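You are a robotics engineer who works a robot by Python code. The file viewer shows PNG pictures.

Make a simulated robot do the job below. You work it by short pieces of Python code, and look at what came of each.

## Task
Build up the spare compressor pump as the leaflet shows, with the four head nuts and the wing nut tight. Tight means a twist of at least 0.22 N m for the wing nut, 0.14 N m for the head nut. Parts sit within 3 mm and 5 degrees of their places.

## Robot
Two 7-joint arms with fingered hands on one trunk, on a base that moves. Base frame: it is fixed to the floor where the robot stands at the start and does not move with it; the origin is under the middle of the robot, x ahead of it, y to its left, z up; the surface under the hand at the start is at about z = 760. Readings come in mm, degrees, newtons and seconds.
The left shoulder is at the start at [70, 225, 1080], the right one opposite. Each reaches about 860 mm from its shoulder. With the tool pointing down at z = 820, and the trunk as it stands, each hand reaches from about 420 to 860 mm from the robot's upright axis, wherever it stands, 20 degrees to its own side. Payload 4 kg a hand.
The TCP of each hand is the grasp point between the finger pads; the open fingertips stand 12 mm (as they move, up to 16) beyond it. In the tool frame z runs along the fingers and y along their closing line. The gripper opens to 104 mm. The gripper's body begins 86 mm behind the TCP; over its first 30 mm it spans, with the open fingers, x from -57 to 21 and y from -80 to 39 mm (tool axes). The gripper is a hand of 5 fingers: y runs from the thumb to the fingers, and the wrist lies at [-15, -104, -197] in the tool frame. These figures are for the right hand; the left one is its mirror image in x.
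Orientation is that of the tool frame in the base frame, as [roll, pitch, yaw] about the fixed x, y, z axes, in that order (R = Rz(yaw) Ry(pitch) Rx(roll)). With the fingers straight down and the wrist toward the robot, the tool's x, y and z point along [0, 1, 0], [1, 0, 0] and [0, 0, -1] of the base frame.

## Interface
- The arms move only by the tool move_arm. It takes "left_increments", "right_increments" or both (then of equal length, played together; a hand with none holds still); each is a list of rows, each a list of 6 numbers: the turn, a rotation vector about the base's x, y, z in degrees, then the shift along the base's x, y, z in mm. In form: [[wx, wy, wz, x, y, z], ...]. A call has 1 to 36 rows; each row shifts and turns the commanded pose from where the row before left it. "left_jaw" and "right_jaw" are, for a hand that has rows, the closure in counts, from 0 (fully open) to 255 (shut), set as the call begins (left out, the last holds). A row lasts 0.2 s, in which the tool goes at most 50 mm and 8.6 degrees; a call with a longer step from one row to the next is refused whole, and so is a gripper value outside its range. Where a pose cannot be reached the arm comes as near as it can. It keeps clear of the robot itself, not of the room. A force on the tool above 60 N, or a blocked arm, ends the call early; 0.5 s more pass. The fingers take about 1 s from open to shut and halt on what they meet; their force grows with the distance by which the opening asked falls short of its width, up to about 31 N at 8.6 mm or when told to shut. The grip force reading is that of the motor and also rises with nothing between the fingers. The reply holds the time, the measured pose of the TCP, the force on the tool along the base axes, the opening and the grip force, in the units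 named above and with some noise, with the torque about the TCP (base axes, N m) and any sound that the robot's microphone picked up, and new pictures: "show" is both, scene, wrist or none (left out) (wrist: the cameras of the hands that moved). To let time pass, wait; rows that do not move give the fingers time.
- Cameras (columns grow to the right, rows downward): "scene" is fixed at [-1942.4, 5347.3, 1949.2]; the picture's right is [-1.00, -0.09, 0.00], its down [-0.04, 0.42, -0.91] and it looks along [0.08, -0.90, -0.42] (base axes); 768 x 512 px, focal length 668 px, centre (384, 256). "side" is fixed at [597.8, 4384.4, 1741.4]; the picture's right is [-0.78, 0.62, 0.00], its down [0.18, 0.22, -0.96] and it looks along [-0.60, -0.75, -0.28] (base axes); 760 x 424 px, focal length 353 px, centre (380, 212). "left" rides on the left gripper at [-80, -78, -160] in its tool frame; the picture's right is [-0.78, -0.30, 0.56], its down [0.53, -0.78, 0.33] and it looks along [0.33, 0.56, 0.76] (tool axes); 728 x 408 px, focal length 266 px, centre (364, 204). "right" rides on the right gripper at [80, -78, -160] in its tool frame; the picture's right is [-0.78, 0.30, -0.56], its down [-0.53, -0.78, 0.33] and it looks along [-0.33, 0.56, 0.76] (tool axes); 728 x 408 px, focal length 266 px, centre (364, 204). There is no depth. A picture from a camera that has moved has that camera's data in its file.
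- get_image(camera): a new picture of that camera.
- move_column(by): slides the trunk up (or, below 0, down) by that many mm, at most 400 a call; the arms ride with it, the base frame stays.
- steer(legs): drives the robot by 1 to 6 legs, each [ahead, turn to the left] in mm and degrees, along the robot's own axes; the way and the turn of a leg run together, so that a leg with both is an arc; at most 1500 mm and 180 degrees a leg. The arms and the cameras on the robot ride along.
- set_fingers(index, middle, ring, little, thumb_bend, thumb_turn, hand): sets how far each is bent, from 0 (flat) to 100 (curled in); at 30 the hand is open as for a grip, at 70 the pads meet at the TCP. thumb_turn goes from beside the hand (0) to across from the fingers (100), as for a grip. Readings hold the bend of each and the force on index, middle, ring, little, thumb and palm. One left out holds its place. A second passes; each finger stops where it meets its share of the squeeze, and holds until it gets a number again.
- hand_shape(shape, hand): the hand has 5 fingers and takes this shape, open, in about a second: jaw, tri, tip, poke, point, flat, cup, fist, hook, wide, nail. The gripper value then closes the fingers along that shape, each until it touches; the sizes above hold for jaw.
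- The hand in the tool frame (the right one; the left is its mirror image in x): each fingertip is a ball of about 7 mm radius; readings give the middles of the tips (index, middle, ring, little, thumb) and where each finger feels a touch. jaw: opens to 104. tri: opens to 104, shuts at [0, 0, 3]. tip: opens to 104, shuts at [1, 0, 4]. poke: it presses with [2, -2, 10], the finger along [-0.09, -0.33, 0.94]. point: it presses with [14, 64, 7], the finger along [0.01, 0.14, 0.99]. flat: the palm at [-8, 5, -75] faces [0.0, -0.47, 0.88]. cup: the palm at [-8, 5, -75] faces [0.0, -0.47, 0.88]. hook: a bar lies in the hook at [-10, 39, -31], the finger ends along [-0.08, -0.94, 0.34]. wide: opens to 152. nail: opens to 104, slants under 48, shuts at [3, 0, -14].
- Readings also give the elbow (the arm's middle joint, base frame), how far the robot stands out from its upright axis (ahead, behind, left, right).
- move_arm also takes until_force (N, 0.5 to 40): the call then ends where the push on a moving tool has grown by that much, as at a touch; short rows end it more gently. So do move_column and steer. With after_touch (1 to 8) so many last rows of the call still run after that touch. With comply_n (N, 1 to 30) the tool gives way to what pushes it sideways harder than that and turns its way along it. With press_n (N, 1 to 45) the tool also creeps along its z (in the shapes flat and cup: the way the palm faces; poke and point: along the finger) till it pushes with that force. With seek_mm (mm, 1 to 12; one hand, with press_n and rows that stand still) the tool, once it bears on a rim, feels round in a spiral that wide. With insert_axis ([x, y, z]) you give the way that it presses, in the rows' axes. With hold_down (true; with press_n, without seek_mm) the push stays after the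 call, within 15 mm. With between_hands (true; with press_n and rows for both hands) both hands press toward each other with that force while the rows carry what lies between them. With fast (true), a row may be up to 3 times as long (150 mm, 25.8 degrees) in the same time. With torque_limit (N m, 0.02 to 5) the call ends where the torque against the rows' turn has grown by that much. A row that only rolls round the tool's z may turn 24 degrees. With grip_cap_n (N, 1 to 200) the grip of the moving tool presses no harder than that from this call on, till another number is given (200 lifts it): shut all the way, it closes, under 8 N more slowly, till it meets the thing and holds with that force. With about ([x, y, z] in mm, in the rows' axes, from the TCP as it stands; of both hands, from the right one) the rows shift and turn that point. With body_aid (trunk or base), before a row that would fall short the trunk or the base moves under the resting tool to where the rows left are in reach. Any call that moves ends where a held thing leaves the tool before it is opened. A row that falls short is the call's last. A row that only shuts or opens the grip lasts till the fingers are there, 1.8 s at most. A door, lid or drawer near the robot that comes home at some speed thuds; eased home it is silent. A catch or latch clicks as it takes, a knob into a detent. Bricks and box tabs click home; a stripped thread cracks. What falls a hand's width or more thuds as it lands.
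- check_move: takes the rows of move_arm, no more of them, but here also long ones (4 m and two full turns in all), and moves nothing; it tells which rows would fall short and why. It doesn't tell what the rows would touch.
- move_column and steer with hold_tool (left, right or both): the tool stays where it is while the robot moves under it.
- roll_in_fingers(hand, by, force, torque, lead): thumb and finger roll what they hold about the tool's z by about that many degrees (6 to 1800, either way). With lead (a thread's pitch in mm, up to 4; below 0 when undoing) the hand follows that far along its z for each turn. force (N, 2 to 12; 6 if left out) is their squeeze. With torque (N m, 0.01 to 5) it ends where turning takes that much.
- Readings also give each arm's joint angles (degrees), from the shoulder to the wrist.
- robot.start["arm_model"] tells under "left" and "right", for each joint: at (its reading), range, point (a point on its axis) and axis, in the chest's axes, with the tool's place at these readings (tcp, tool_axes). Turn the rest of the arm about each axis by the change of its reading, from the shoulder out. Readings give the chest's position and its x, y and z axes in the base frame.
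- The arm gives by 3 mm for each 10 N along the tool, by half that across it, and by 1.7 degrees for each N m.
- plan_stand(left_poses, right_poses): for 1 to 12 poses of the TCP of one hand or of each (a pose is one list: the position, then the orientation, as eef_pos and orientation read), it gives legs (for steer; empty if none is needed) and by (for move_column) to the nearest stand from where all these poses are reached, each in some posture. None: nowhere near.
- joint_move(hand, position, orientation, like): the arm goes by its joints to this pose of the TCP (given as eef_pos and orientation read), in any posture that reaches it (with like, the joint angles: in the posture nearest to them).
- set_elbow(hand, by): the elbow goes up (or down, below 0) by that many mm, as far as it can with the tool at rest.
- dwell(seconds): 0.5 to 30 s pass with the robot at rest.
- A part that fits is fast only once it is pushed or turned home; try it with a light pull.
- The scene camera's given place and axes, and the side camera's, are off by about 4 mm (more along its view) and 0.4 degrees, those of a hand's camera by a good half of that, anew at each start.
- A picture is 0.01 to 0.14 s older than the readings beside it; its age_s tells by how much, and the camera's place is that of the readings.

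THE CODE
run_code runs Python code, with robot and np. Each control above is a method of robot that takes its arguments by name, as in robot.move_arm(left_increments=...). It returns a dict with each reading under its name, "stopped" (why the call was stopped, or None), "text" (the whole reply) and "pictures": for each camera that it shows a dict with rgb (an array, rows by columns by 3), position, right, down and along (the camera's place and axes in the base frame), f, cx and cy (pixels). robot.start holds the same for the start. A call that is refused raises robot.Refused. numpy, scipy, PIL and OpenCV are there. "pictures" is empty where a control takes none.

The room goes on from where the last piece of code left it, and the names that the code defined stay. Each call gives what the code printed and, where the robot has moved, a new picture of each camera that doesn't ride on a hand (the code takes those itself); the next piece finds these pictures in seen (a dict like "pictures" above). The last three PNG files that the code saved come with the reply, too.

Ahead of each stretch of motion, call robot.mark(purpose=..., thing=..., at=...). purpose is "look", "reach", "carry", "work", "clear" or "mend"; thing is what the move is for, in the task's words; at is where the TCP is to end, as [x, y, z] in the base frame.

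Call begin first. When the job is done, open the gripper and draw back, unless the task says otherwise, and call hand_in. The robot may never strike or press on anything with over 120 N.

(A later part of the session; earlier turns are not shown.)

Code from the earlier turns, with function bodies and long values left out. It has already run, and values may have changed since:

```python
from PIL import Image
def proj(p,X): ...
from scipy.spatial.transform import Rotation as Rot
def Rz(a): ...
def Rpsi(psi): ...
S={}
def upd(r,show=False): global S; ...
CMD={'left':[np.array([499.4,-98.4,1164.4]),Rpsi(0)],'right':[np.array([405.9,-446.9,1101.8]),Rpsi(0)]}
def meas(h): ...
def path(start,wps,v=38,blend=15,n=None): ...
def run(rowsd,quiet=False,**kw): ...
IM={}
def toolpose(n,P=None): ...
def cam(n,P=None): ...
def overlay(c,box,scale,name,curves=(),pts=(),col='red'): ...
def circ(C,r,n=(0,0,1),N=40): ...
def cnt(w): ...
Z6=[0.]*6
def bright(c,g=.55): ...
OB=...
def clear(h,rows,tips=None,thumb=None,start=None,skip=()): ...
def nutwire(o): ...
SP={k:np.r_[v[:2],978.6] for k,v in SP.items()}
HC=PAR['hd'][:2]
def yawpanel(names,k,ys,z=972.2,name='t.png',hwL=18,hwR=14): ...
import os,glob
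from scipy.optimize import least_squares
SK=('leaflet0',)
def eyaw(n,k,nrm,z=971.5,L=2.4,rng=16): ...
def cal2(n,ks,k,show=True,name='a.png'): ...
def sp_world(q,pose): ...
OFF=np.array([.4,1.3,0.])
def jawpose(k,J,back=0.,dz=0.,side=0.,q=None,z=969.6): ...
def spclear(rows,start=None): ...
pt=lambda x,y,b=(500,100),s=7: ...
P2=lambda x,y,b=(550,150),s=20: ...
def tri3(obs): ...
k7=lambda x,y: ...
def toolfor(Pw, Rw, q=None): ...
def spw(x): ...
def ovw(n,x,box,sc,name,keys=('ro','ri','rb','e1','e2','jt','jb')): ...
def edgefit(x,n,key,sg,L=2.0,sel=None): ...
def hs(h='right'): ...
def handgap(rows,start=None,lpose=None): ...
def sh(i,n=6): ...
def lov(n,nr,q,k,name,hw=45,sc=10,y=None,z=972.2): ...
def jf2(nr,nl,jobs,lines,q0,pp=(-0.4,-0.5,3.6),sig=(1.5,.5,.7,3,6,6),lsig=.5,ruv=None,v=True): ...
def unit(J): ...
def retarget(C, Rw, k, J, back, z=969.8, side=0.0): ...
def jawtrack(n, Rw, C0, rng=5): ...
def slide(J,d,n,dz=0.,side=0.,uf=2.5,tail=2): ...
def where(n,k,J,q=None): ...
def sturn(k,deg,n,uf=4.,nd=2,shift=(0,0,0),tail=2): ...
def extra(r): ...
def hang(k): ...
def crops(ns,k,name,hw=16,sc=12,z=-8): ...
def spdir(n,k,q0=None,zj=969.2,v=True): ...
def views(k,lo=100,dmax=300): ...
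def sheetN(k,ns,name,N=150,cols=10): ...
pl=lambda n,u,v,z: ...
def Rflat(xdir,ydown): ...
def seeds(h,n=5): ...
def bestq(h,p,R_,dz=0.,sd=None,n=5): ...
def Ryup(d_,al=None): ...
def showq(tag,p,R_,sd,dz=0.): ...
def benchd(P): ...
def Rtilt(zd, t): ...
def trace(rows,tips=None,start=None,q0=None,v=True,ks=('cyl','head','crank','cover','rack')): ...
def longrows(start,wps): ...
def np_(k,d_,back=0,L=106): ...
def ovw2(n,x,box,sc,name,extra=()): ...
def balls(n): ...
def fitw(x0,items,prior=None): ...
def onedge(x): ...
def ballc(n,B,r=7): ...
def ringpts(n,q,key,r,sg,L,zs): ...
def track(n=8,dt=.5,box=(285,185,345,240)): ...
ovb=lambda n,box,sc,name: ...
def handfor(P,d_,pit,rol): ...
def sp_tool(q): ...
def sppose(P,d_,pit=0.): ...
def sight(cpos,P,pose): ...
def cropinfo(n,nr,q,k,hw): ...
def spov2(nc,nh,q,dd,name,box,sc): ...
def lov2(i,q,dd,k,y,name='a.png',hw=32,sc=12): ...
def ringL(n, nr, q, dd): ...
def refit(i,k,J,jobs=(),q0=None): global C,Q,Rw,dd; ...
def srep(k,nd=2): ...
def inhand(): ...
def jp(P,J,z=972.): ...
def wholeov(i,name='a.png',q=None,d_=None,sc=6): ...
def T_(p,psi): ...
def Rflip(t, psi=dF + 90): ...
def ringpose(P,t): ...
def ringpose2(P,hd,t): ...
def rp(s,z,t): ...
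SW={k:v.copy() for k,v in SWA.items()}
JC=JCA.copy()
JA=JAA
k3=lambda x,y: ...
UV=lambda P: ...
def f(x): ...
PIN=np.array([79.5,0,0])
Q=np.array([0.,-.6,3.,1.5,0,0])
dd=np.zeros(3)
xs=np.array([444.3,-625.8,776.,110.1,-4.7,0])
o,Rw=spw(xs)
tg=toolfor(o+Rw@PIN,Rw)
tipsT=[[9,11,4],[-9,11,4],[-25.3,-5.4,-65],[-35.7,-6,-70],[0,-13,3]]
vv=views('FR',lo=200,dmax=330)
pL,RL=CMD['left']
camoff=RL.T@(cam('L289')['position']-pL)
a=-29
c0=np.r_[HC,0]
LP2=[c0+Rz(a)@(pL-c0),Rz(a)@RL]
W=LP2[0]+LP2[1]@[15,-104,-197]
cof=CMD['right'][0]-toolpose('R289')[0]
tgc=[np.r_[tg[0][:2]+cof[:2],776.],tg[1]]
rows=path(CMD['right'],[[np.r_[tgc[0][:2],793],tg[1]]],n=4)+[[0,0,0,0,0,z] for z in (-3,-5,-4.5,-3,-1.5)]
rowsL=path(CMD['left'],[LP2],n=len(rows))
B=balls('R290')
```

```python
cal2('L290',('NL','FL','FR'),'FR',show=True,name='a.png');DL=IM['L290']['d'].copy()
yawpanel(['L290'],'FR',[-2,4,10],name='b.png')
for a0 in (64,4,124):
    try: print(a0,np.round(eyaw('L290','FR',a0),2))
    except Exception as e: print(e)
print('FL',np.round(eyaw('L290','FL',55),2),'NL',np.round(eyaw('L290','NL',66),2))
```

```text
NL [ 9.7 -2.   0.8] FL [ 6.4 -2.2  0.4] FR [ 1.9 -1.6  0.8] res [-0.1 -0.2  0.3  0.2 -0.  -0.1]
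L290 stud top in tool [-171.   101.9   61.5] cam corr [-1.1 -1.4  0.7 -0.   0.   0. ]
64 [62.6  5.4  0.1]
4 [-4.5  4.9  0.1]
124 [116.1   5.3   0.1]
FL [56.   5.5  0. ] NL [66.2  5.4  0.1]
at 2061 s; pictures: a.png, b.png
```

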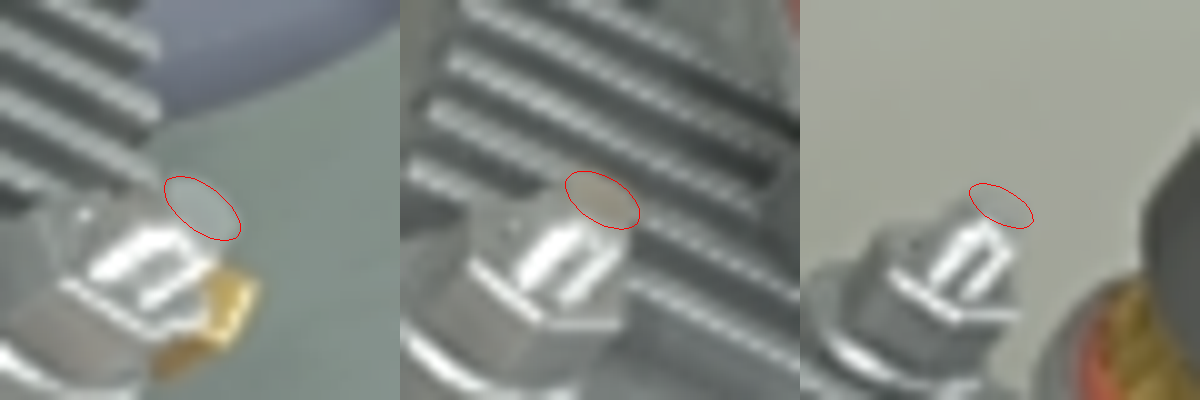

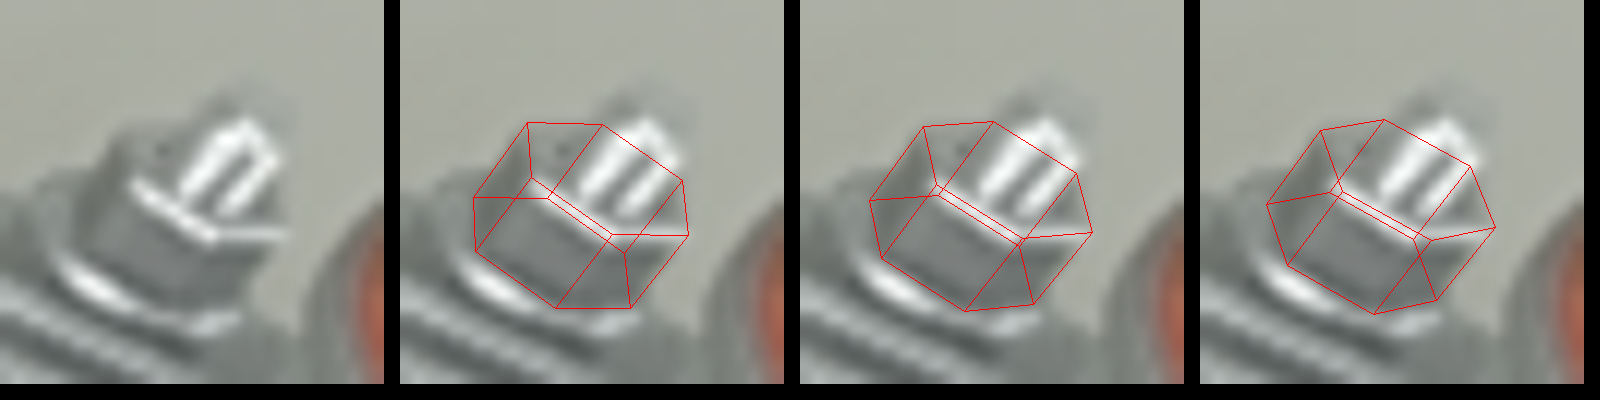

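```python
def jf3(i,jR,jL,q0,pp=(0.,-.6,3.2),sig=(1.5,.5,.5,2.5,4,4)):
    cr=cam('R%d'%i);cl=cam('L%d'%i);pose=toolpose('R%d'%i);qp=np.r_[pp,q0[3:]]
    def f(x):
        o,Rw=sp_world(x[:6],pose);L=[(proj(cr,o+Rw@P)-uv)/.5 for P,uv in jR];o=o+x[6:]
        L+=[(proj(cl,o+Rw@P)-uv)/.5 for P,uv in jL]
        return np.r_[np.concatenate(L),(x[:6]-qp)/sig,x[6:]/.4]
    s=least_squares(f,np.r_[q0,0,0,0]);o,Rw=sp_world(s.x[:6],pose);C=o+Rw@JC+s.x[6:]/2
    print('q',np.round(s.x,1),'res',np.round(s.fun[:-9],1));return s.x[:6],s.x[6:],C,Rw
def where(C,Rw,k,J):
    D=C-SP[k];print('back %.1f side %.1f z %.1f J %.1f'%(-D@unit(J),D@unit(J+90),C[2],np.degrees(np.arctan2(Rw[1,0],Rw[0,0])+JA)),'roll,pitch',np.round(Rot.from_matrix(Rw).as_euler('xyz',degrees=True)[:2],1))
BX={}
def jov(i,q,d_,k,y,back=10):
    o,Rw=sp_world(q,toolpose('R%d'%i));Cj=o+Rw@JC
    for n,nm,hw,sc,off in (('R%d'%i,'a.png',44,9,0*d_),('L%d'%i,'b.png',28,14,d_)):
        c=cam(n);u,v=proj(c,(SP[k]-[0,0,8]+Cj)/2).astype(int);box=(u-hw,v-hw,u+hw,v+hw);BX[n[0]]=(np.array(box[:2]),sc)
        overlay(bright(c,.8),box,sc,nm,[(SW['jt']@Rw.T+o+off,'red')]+([(SW['jb']@Rw.T+o+off,'yellow')] if n[0]=='L' else [])+[(w_,'lime') for w_ in nutwire(np.r_[SP[k][:2],972.2,0,0,y])[:1]]+[(circ(SP[k],3.1,np.array([0,0,1.])),'cyan')]);overlay(bright(c,.8),box,sc,'t_.png')
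        A=Image.open(nm);B=Image.open('t_.png');W_=Image.new('RGB',(A.width*2,A.height));W_.paste(A,(0,0));W_.paste(B,(A.width,0));os.remove('t_.png');W_.save(nm)
    return Cj+d_/2,Rw
def px(side,pts):  # picks read in the right-hand (plain) panel
    b,sc=BX[side];W=(44*9*2 if side=='R' else 28*14*2);return [(P,b+(np.array(uv)-[W,0])/sc) for P,uv in pts]
J_=SW['jt'];JBm=SW['jb']
J=91.
pre=jawpose('FR',J,back=21,z=971.5);pre[0]=pre[0]+[-.4,1.,2.]
p0,R0=CMD['right'];st=[p0+[0,0,25],R0]
wps=[[np.array([440,-572,880.]),Rpsi(12)],[np.array([520,-572,968.]),Rpsi(-6)],[pre[0]-unit(J)*14+[0,0,1],pre[1]],pre]
rowsC=path(st,wps,v=28,blend=22);print(len(rowsC));clear('right',rowsC,tips=tipsT,start=st,skip=SK);spclear(rowsC,start=st);handgap(rowsC,st)
print(robot.check_move(right_increments=[[0,0,0,0,0,25]]+rowsC)['text'][:60]);print(len(nutwire(np.r_[SP['FR'][:2],972.2,0,0,1])),[w.shape for w in nutwire(np.r_[SP['FR'][:2],972.2,0,0,1])],nutwire(np.r_[SP['FR'][:2],972.2,0,0,1])[0][:2])
```

```text
12
right {'crank': (60, 0, [9, 45, -36]), 'table': (27, 0, [0, -13, 3]), 'cyl': (67, 11, [9, 11, 4]), 'head': (62, 11, [9, 11, 4])}
spanner {'studs': (7, 11), 'table': (29, 0), 'cyl': (34, 7), 'head': (4, 11), 'filter': (27, 11), 'cstud': (49, 11), 'disc': (24, 11), 'cover': (31, 11)}
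hands (234, 11, [0.0, 59.0, 2.0], [9.0, 17.0, 4.0])
every row is in reach
right fingertips at the last pose, as 
9 [(7, 3), (7, 3), (2, 3), (2, 3), (2, 3), (2, 3), (2, 3), (2, 3), (41, 3)] [[ 575.7 -446.3  972.2]
 [ 569.1 -442.7  972.2]]
at 2063 s; pictures: scene, side
```

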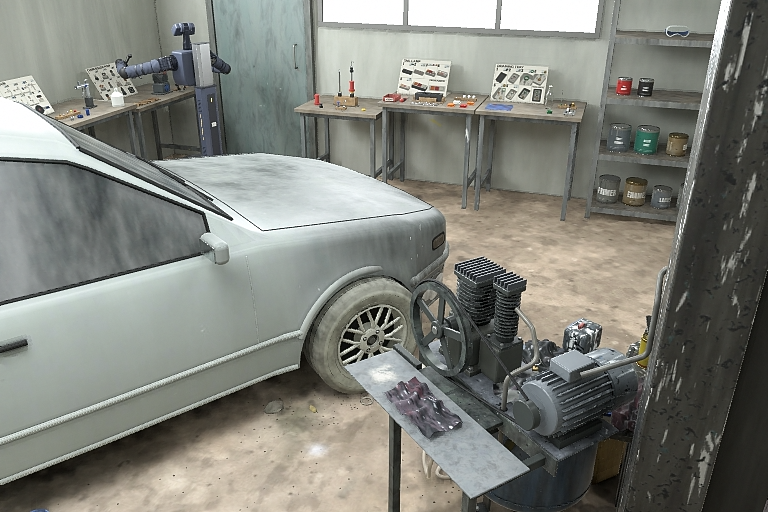

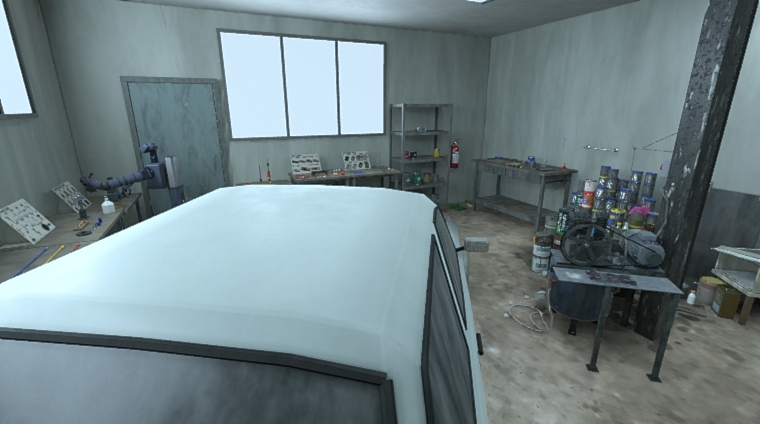

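```python
e=R0@np.array([.8,-.9,0]);e[2]=0
run({'right':[[0,0,0,*map(float,e)]]+[Z6]*5},right_jaw=255,grip_cap_n=7,quiet=True);print(S['right_eef_pos']);hs()
run({'right':[Z6]*2},quiet=True,right_jaw=255,grip_cap_n=12);hs()
def gripok(): 
    ff=S['right_finger forces'];return S['right_grip_width']>5.5 and min(ff[0],ff[1])>3.5 and ff[4]>9
if gripok():
    robot.mark(purpose='carry',thing='spanner, to the far-right head nut',at=[float(v) for v in pre[0]])
    run({'right':[[0,0,0,0,0,z] for z in (2,4,6,7,6)]},quiet=True);hs()
    if gripok():
        rowsC=path(CMD['right'],wps,v=28,blend=22)
        run({'right':rowsC+[Z6]});hs()
        sh(291,2);cal2('L291',('NL','FL','FR'),'FR',show=False)
        C,Rw=jov(291,Q,dd,'FR',1);where(C,Rw,'FR',J);print(BX)
```

```text
[415.8, -548.8, 772.5]
2066.9 w 9.4 ff [3.4, 3.1, 0.0, 0.0, 8.8, 0.1] tips [[9.3, 9.8, 4.2], [-8.7, 10.4, 4.0], [-0.6, -13.8, 2.8]] touch [[9.4, 5.2, 4.5], [-8.5, 5.0, 4.4], [0.0, -12.0, 5.2]] F [-0.55, -0.12, 2.49] T [-0.02, 0.04, -0.01] 
2068.0 w 9.2 ff [6.7, 5.4, 0.0, 0.0, 12.2, 0.1] tips [[9.3, 9.8, 4.2], [-8.7, 10.4, 4.0], [-1.3, -12.6, 2.7]] touch [[8.9, 5.9, 5.5], [-8.8, 4.8, 2.4], [0.2, -9.0, 3.7]] F [-0.52, -0.24, 1.09] T [0.02, 0.02, -0.04] 
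2069.5 w 9.2 ff [5.6, 5.5, 0.0, 0.0, 11.3, 0.0] tips [[9.3, 9.8, 4.2], [-8.7, 10.4, 4.0], [-1.3, -12.6, 2.7]] touch [[9.4, 4.8, 4.2], [-9.0, 5.1, 3.0], [0.2, -8.7, 3.1]] F [-0.4, 0.6, -0.7] T [0.03, 0.07, -0.02] 
right t 2072.5 pos [552.6, -538.2, 975.2] cmd [ 552.4 -538.3  976.5] rpy [178.2, 0.3, 74.8] F [0.4, 0.9, -0.6] T [-0.01, -0.01, 0.03] 
  w 9.2 gf 12.0 [5.6, 5.6, 0.0, 0.0, 11.3, 0.0] q [69.9, 36.4, -45.3, 91.3, 54.2, -86.6, 23.9] el [178.9, -565.9, 1014.5] chest z 1095.7
2072.5 w 9.2 ff [5.6, 5.6, 0.0, 0.0, 11.3, 0.0] tips [[9.3, 9.8, 4.2], [-8.7, 10.4, 4.0], [-1.3, -12.6, 2.7]] touch [[8.4, 4.5, 4.3], [-8.6, 5.8, 2.6], [-0.1, -8.0, 2.9]] F [0.4, 0.9, -0.6] T [-0.01, -0.01, 0.03] 
NL [ 3.6 -2.   0.6] FL [ 6.1 -1.8  0.8] FR [ 3.2 -2.   0.8] res [-0.1 -0.  -0.  -0.1  0.3 -0. ]
L291 stud top in tool [-171.2  101.7   61.7] cam corr [-0.8 -1.4  0.8 -0.1  0.  -0.1]
back 19.7 side -0.8 z 971.4 J 90.9 roll,pitch [-0.3  0.3]
{'R': (array([205, 155]), 9), 'L': (array([483,  46]), 14)}
at 2074 s; pictures: scene, side, a.png, b.png
```

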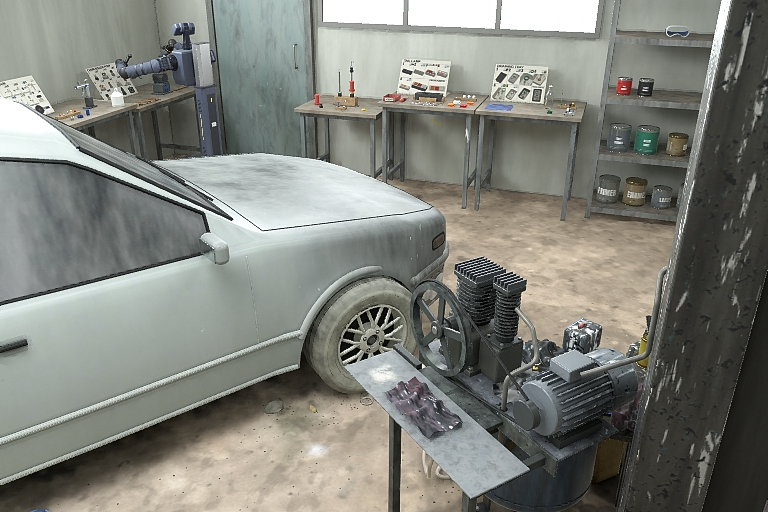

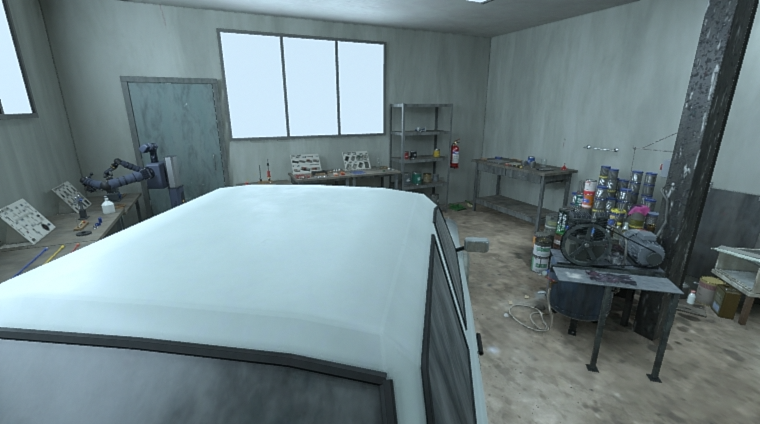

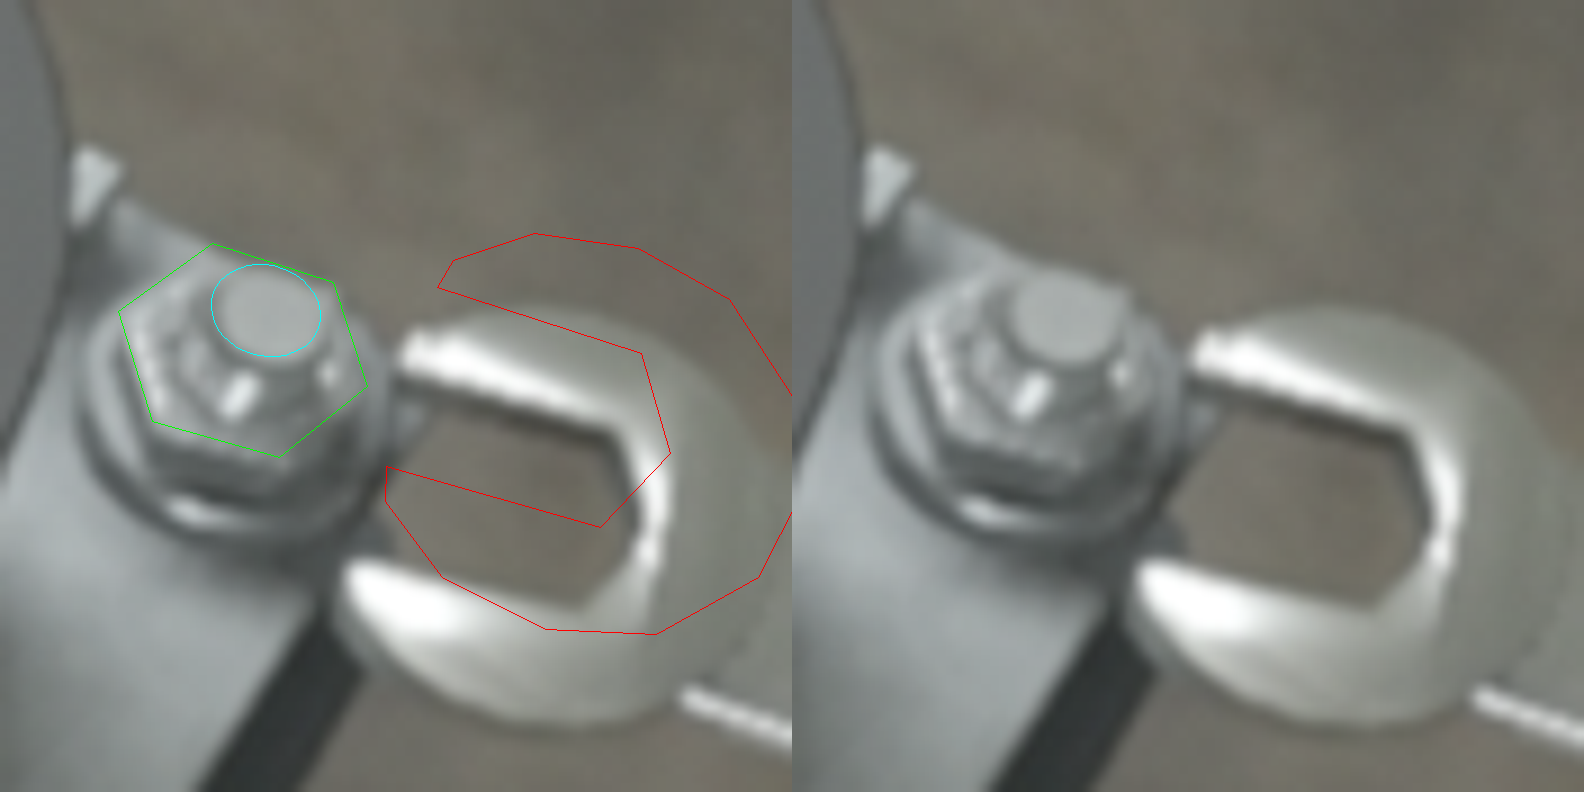

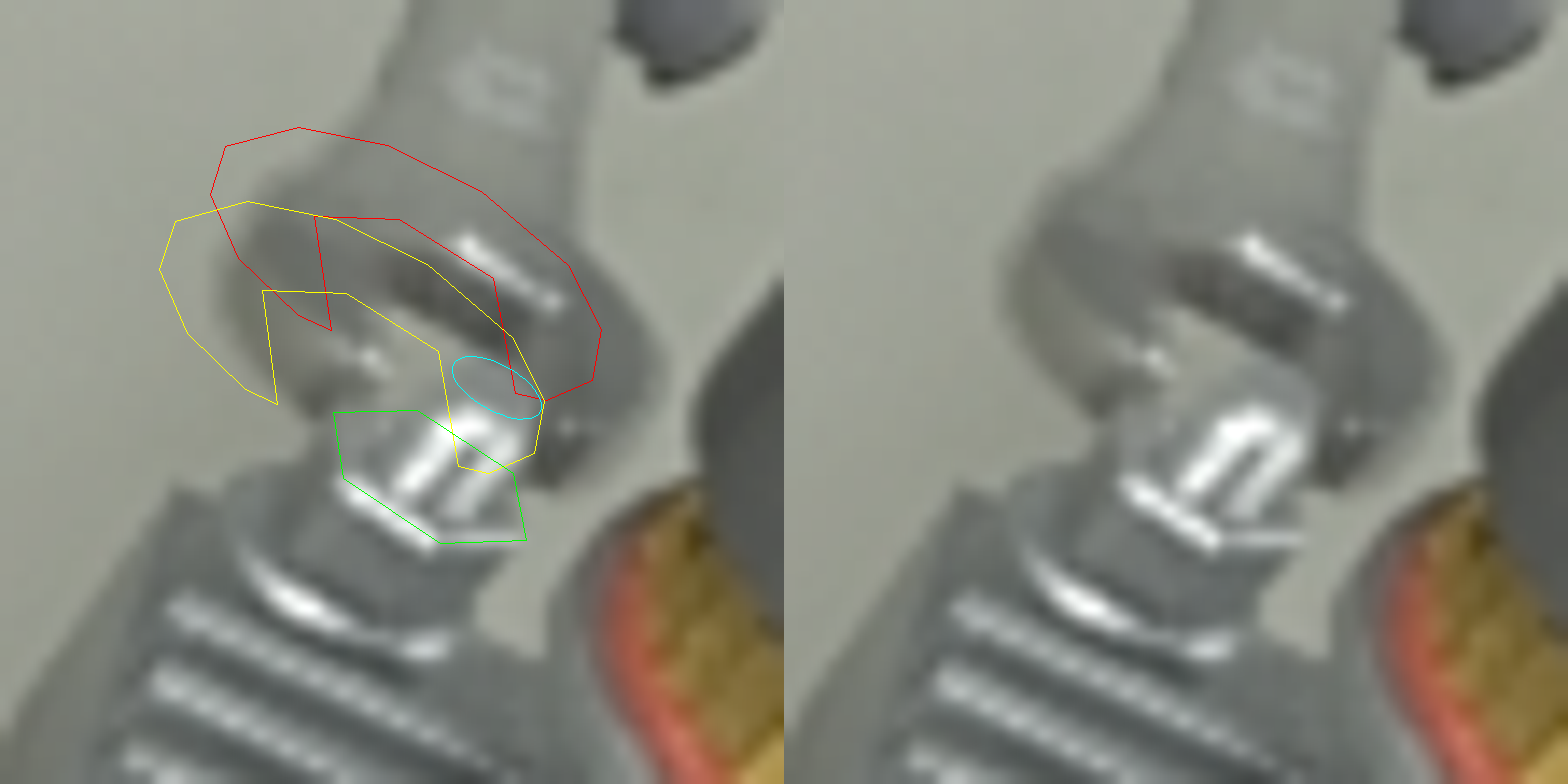

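```python
sft=np.array([-2,-6])
jR=px('R',[(J_[0],sft+(1143,562)),(J_[1],sft+(1372,610)),(J_[2],sft+(1436,530)),(J_[3],sft+(1412,432)),(J_[4],sft+(1195,372))])
jL=px('L',[(J_[2],(1245,246)),(J_[1],(1340,304)),(J_[4],(1172,364)),(J_[0],(1355,425))])
Q,dd,C,Rw=jf3(291,jR,jL,Q,pp=(0,-1.2,3.3));where(C,Rw,'FR',J)
if abs(C[2]-971)<4:
    tg=retarget(C,Rw,'FR',J,16.5,z=970.6);print(np.round(tg[0]-CMD['right'][0],1),np.round(Rot.from_matrix(tg[1]).as_euler('xyz',degrees=True),1))
    robot.mark(purpose='reach',thing='far-right head nut with the spanner',at=[float(v) for v in tg[0]+unit(J)*15.5])
    run({'right':path(CMD['right'],[tg],n=5)+[Z6]});hs()
    sh(292,2);cal2('L292',('NL','FL','FR'),'FR',show=False)
    C,Rw=jov(292,Q,dd,'FR',1);where(C,Rw,'FR',J);print(BX)
```

```text
q [-1.  -1.9  3.2  0.2 -0.6 -3.1  0.4 -0.4  0.5] res [ 1.9  0.1  0.  -0.3  0.9 -0.5 -1.5 -1.3 -0.2  0.4 -1.   0.3 -1.1  0.4  1.6  0.7  1.1  0.6]
back 19.6 side 4.3 z 970.5 J 94.0 roll,pitch [-1.6  1. ]
[ 0.8  3.8 -1.2] [-179.9   -0.9   72. ]
right t 2076.0 pos [553.5, -533.7, 974.5] cmd [ 553.2 -534.5  975.3] rpy [179.9, -0.9, 71.7] F [-0.4, -0.2, -0.3] T [0.0, 0.01, 0.0] 
  w 8.7 gf 12.0 [5.4, 5.4, 0.0, 0.0, 10.6, 0.1] q [70.4, 35.2, -45.6, 90.6, 53.6, -88.6, 27.5] el [187.3, -562.8, 1017.4] chest z 1095.7
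2076.0 w 8.7 ff [5.4, 5.4, 0.0, 0.0, 10.6, 0.1] tips [[9.3, 9.8, 4.2], [-8.7, 10.4, 4.0], [-1.3, -13.6, 4.0]] touch [[7.9, 4.8, 4.4], [-8.9, 4.6, 2.8], [-0.4, -8.0, 3.7]] F [-0.4, -0.2, -0.3] T [0.0, 0.01, 0.0] 
NL [ 2.6 -2.   0.4] FL [ 6.6 -1.8  0.6] FR [ 4.7 -1.8  0.6] res [-0.   0.   0.  -0.1  0.2 -0. ]
L292 stud top in tool [-171.3  101.8   61.6] cam corr [-0.9 -1.3  0.7 -0.1  0.  -0. ]
back 15.4 side -0.7 z 971.3 J 90.8 roll,pitch [-0.  -0.3]
{'R': (array([206, 165]), 9), 'L': (array([483,  48]), 14)}
at 2078 s; pictures: scene, side, a.png, b.png
```

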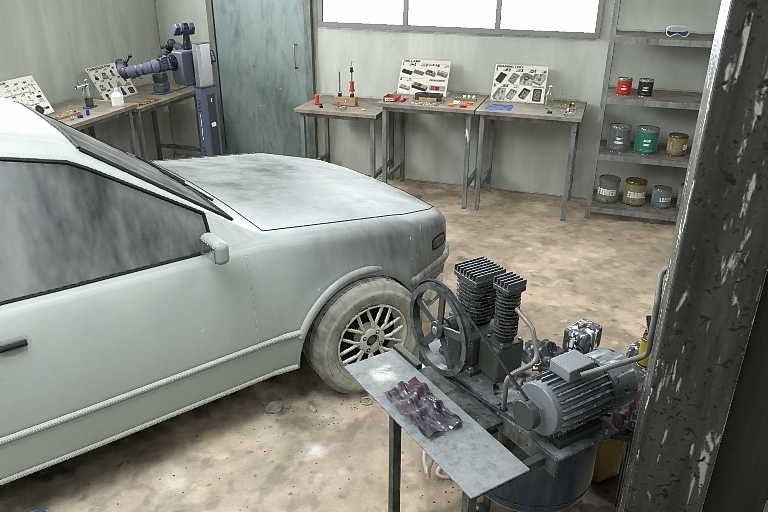

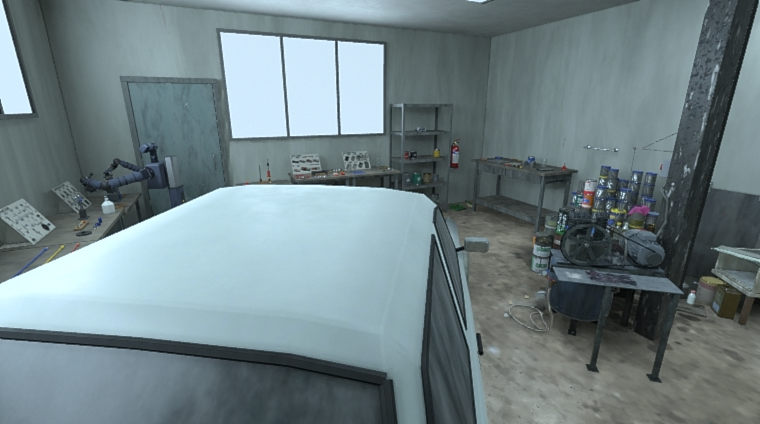

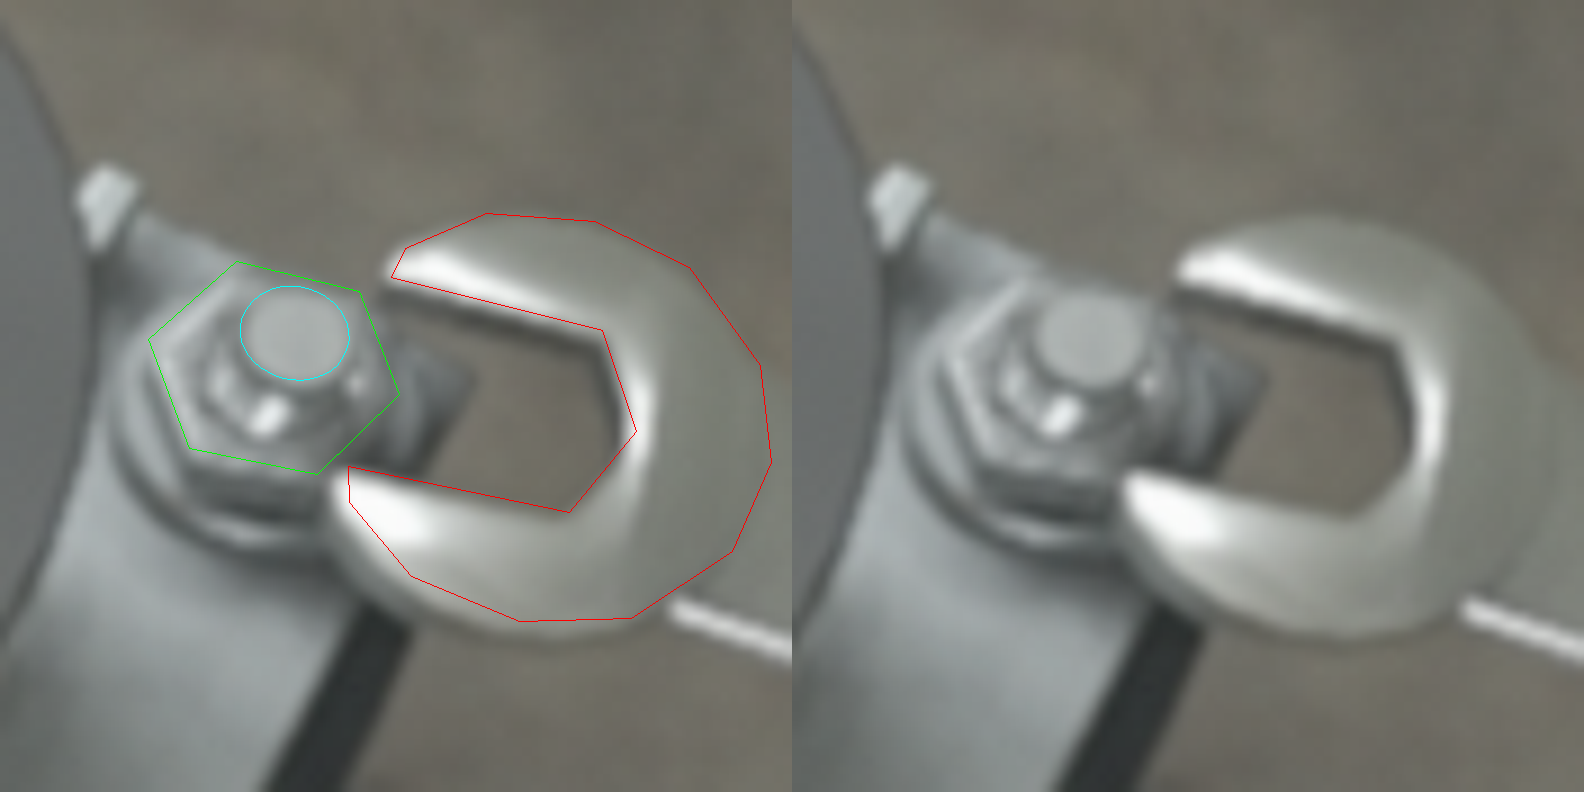

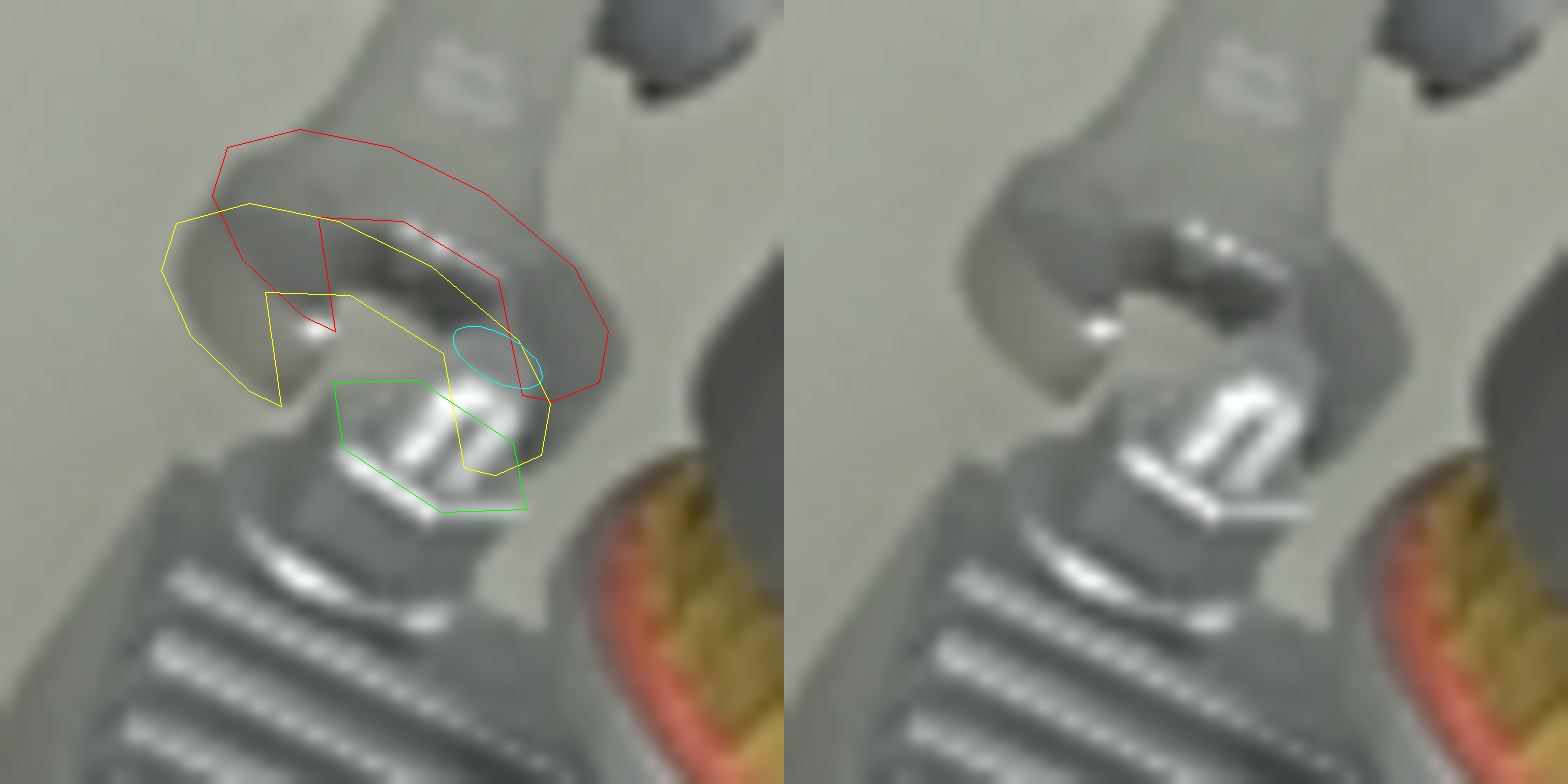

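```python
FB=(-.1,0.)
def srep(k,nd=2):
    L=[S]
    for i in range(nd): L.append(upd(robot.dwell(seconds=0.5)))
    p,R_=meas('right');r_=p-np.r_[SP[k][:2]+OFF[:2],p[2]];lev=np.linalg.norm(r_)
    Fs=np.array([l.get('right_mean force') or l['right_contact_force'] for l in L]);Tz=np.mean([l['right_torque'][2] for l in L]);F=Fs.mean(0)
    ff=np.mean([l['right_finger forces'] for l in L],0);Ft=-(ff[4]-ff[0]-ff[1]-FB[0]);M=(ff[1]-ff[0]+FB[1])*8.9/1000
    T1=np.cross(r_,F)[2]/1000;T2=Ft*lev/1000+M;t=S['right_fingertips']
    print('t %.0f psi %.1f dir %.1f lev %.1f z %.1f'%(S['time'],S['right_orientation'][2]-90,hang(k),lev,p[2]),'Ftool',np.round(F@R_,1),'wrist %.3f'%(T1+Tz),'| ff',np.round(ff[[0,1,4]],1),'fing %.3f (M %.3f)'%(T2,M),'w',S['right_grip_width'],'tipz',t[0][2],t[1][2],t[4][2],S['text'][S['text'].find('heard'):][:25] if 'heard' in S['text'] else '')
    return .35*(T1+Tz)+.65*T2
r=slide(J,14.2,12,dz=-.6,side=.4)
sh(293,2);cal2('L293',('NL','FL'),'FR',show=False)
C,Rw=jov(293,Q,dd,'FR',1);where(C,Rw,'FR',J);print(BX)
```

```text
None
2082.6 w 7.3 ff [5.9, 5.4, 0.0, 0.0, 11.0, 0.0] tips [[9.3, 9.8, 4.2], [-8.7, 10.4, 4.0], [-1.3, -13.6, 4.0]] touch [[8.8, 5.8, 4.5], [-10.1, 6.3, 3.9], [-0.1, -8.5, 2.5]] F [-0.02, -1.14, -0.82] T [0.0, -0.01, 0.02] 
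NL [ 3.2 -2.8  0. ] FL [ 5.7 -1.4  1. ] res [ 0.5  0.4 -0.3 -0.4]
L293 stud top in tool [-171.4  102.    62.2] cam corr [-0.5 -0.7  1.1 -0.1  0.  -0.1]
back 1.5 side -0.3 z 971.1 J 90.9 roll,pitch [-0.  -0.3]
{'R': (array([218, 167]), 9), 'L': (array([484,  53]), 14)}
at 2084 s; pictures: scene, side, a.png, b.png
```

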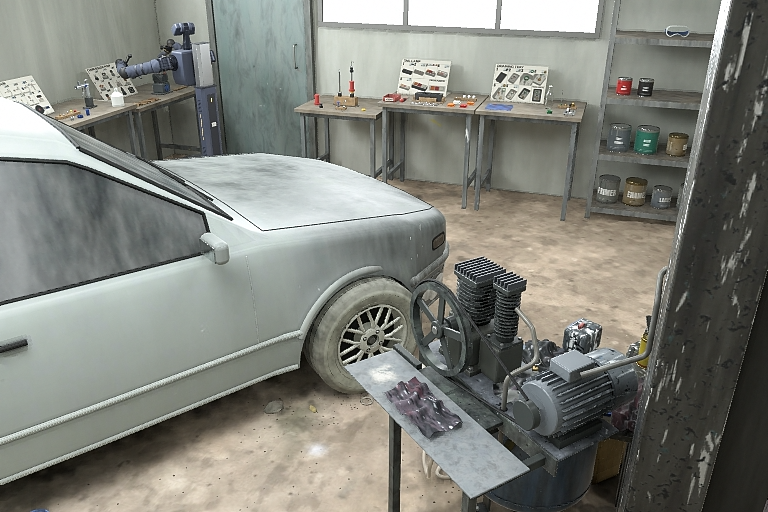

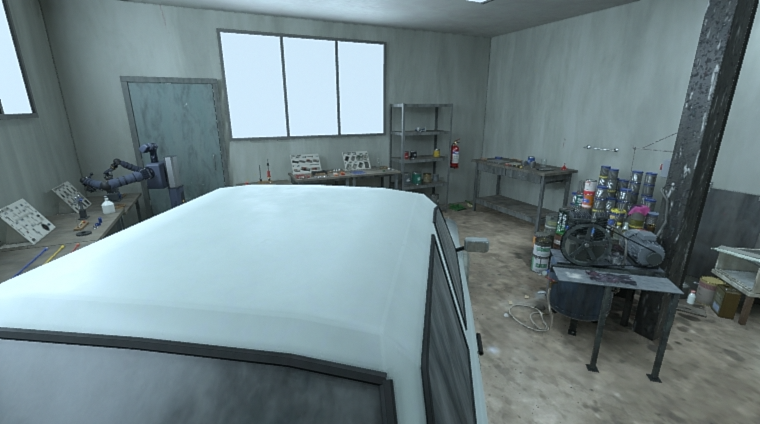

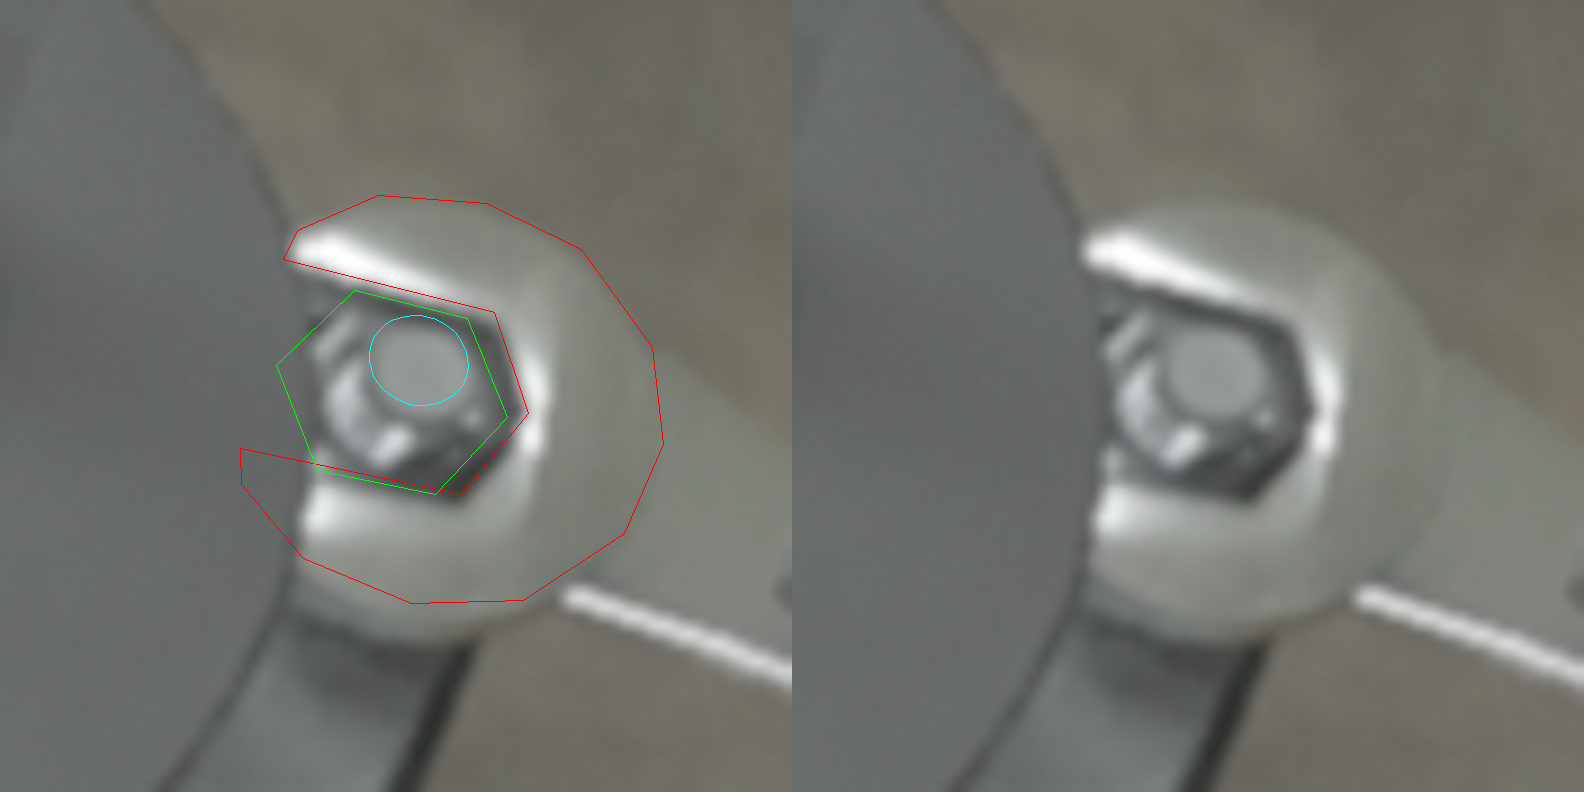

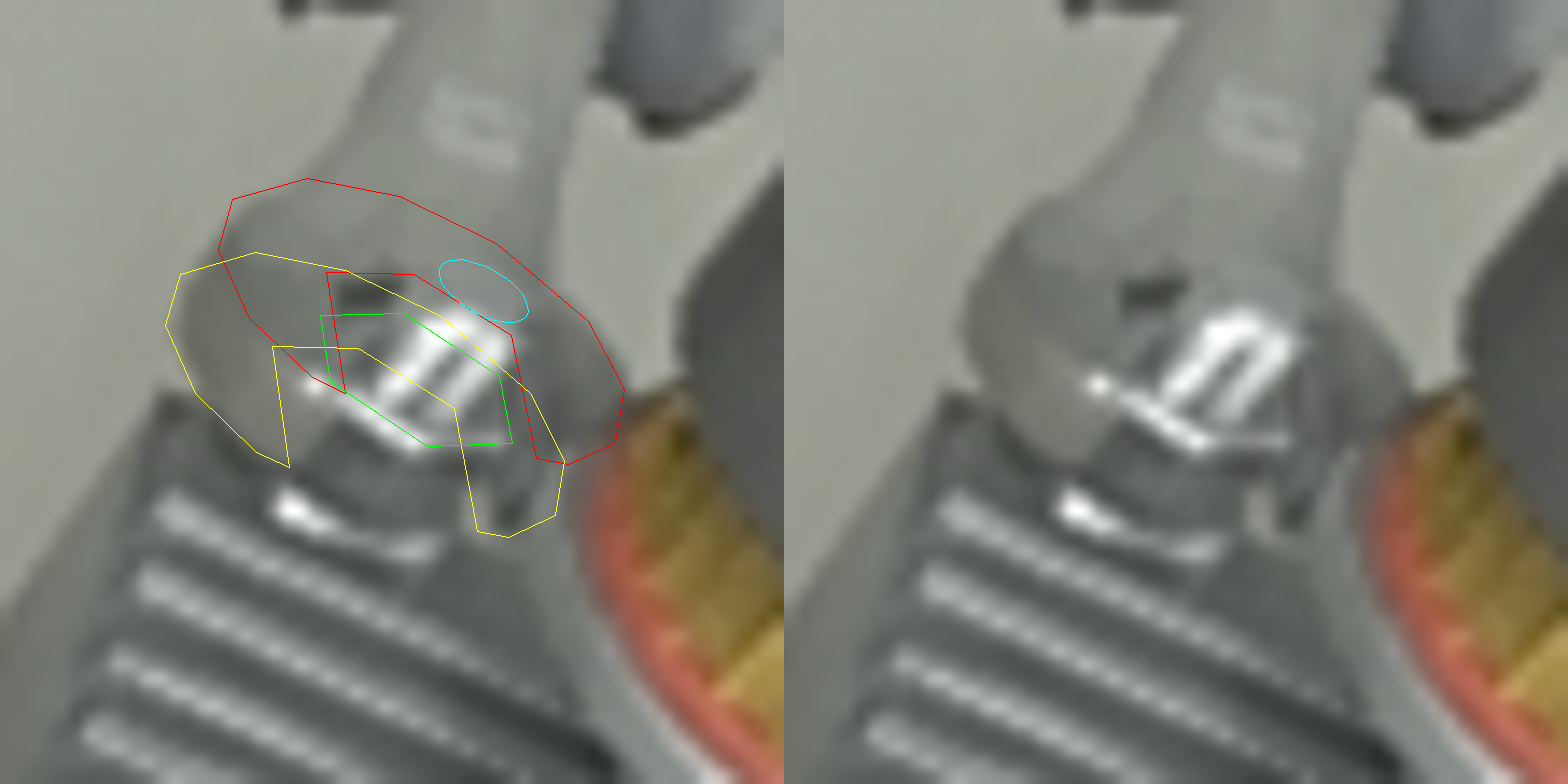

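```python
robot.mark(purpose='work',thing='far-right head nut',at=[float(v) for v in CMD['right'][0]])
tot=3.5;T=sturn('FR',3.5,3,uf=None,nd=1,shift=unit(J)*0.5+np.array([0,0,-.4]),tail=1);print(round(T,3))
for i in range(6):
    if T>0.245 or not S['right_grip_width']>4.5: break
    st_=3. if T<0.16 else 2.2
    T=sturn('FR',st_,2,uf=None,nd=1,tail=1);tot+=st_;print(round(T,3),tot)
sh(294,2);cal2('L294',('NL','FL'),'FR',show=False)
C,Rw=jov(294,Q,dd,'FR',1);where(C,Rw,'FR',J);print(BX)
```

```text
t 2086 psi -21.6 dir 74.0 lev 71.4 z 972.9 Ftool [-0.8  3.3  1.5] wrist 0.293 | ff [ 6.6  6.9 10.2] fing 0.224 (M 0.003) w 9.3 tipz 4.3 3.3 3.7 
0.248
NL [ 4.  -1.6  1.4] FL [ 6.4 -1.4  1.6] res [-0.   0.   0.1 -0.1]
L294 stud top in tool [-171.6  101.2   61. ] cam corr [-0.4 -1.6  1.  -0.   0.   0. ]
back 1.0 side -1.3 z 970.2 J 87.5 roll,pitch [-0.2 -0.4]
{'R': (array([218, 168]), 9), 'L': (array([484,  52]), 14)}
at 2088 s; pictures: scene, side, a.png, b.png
```

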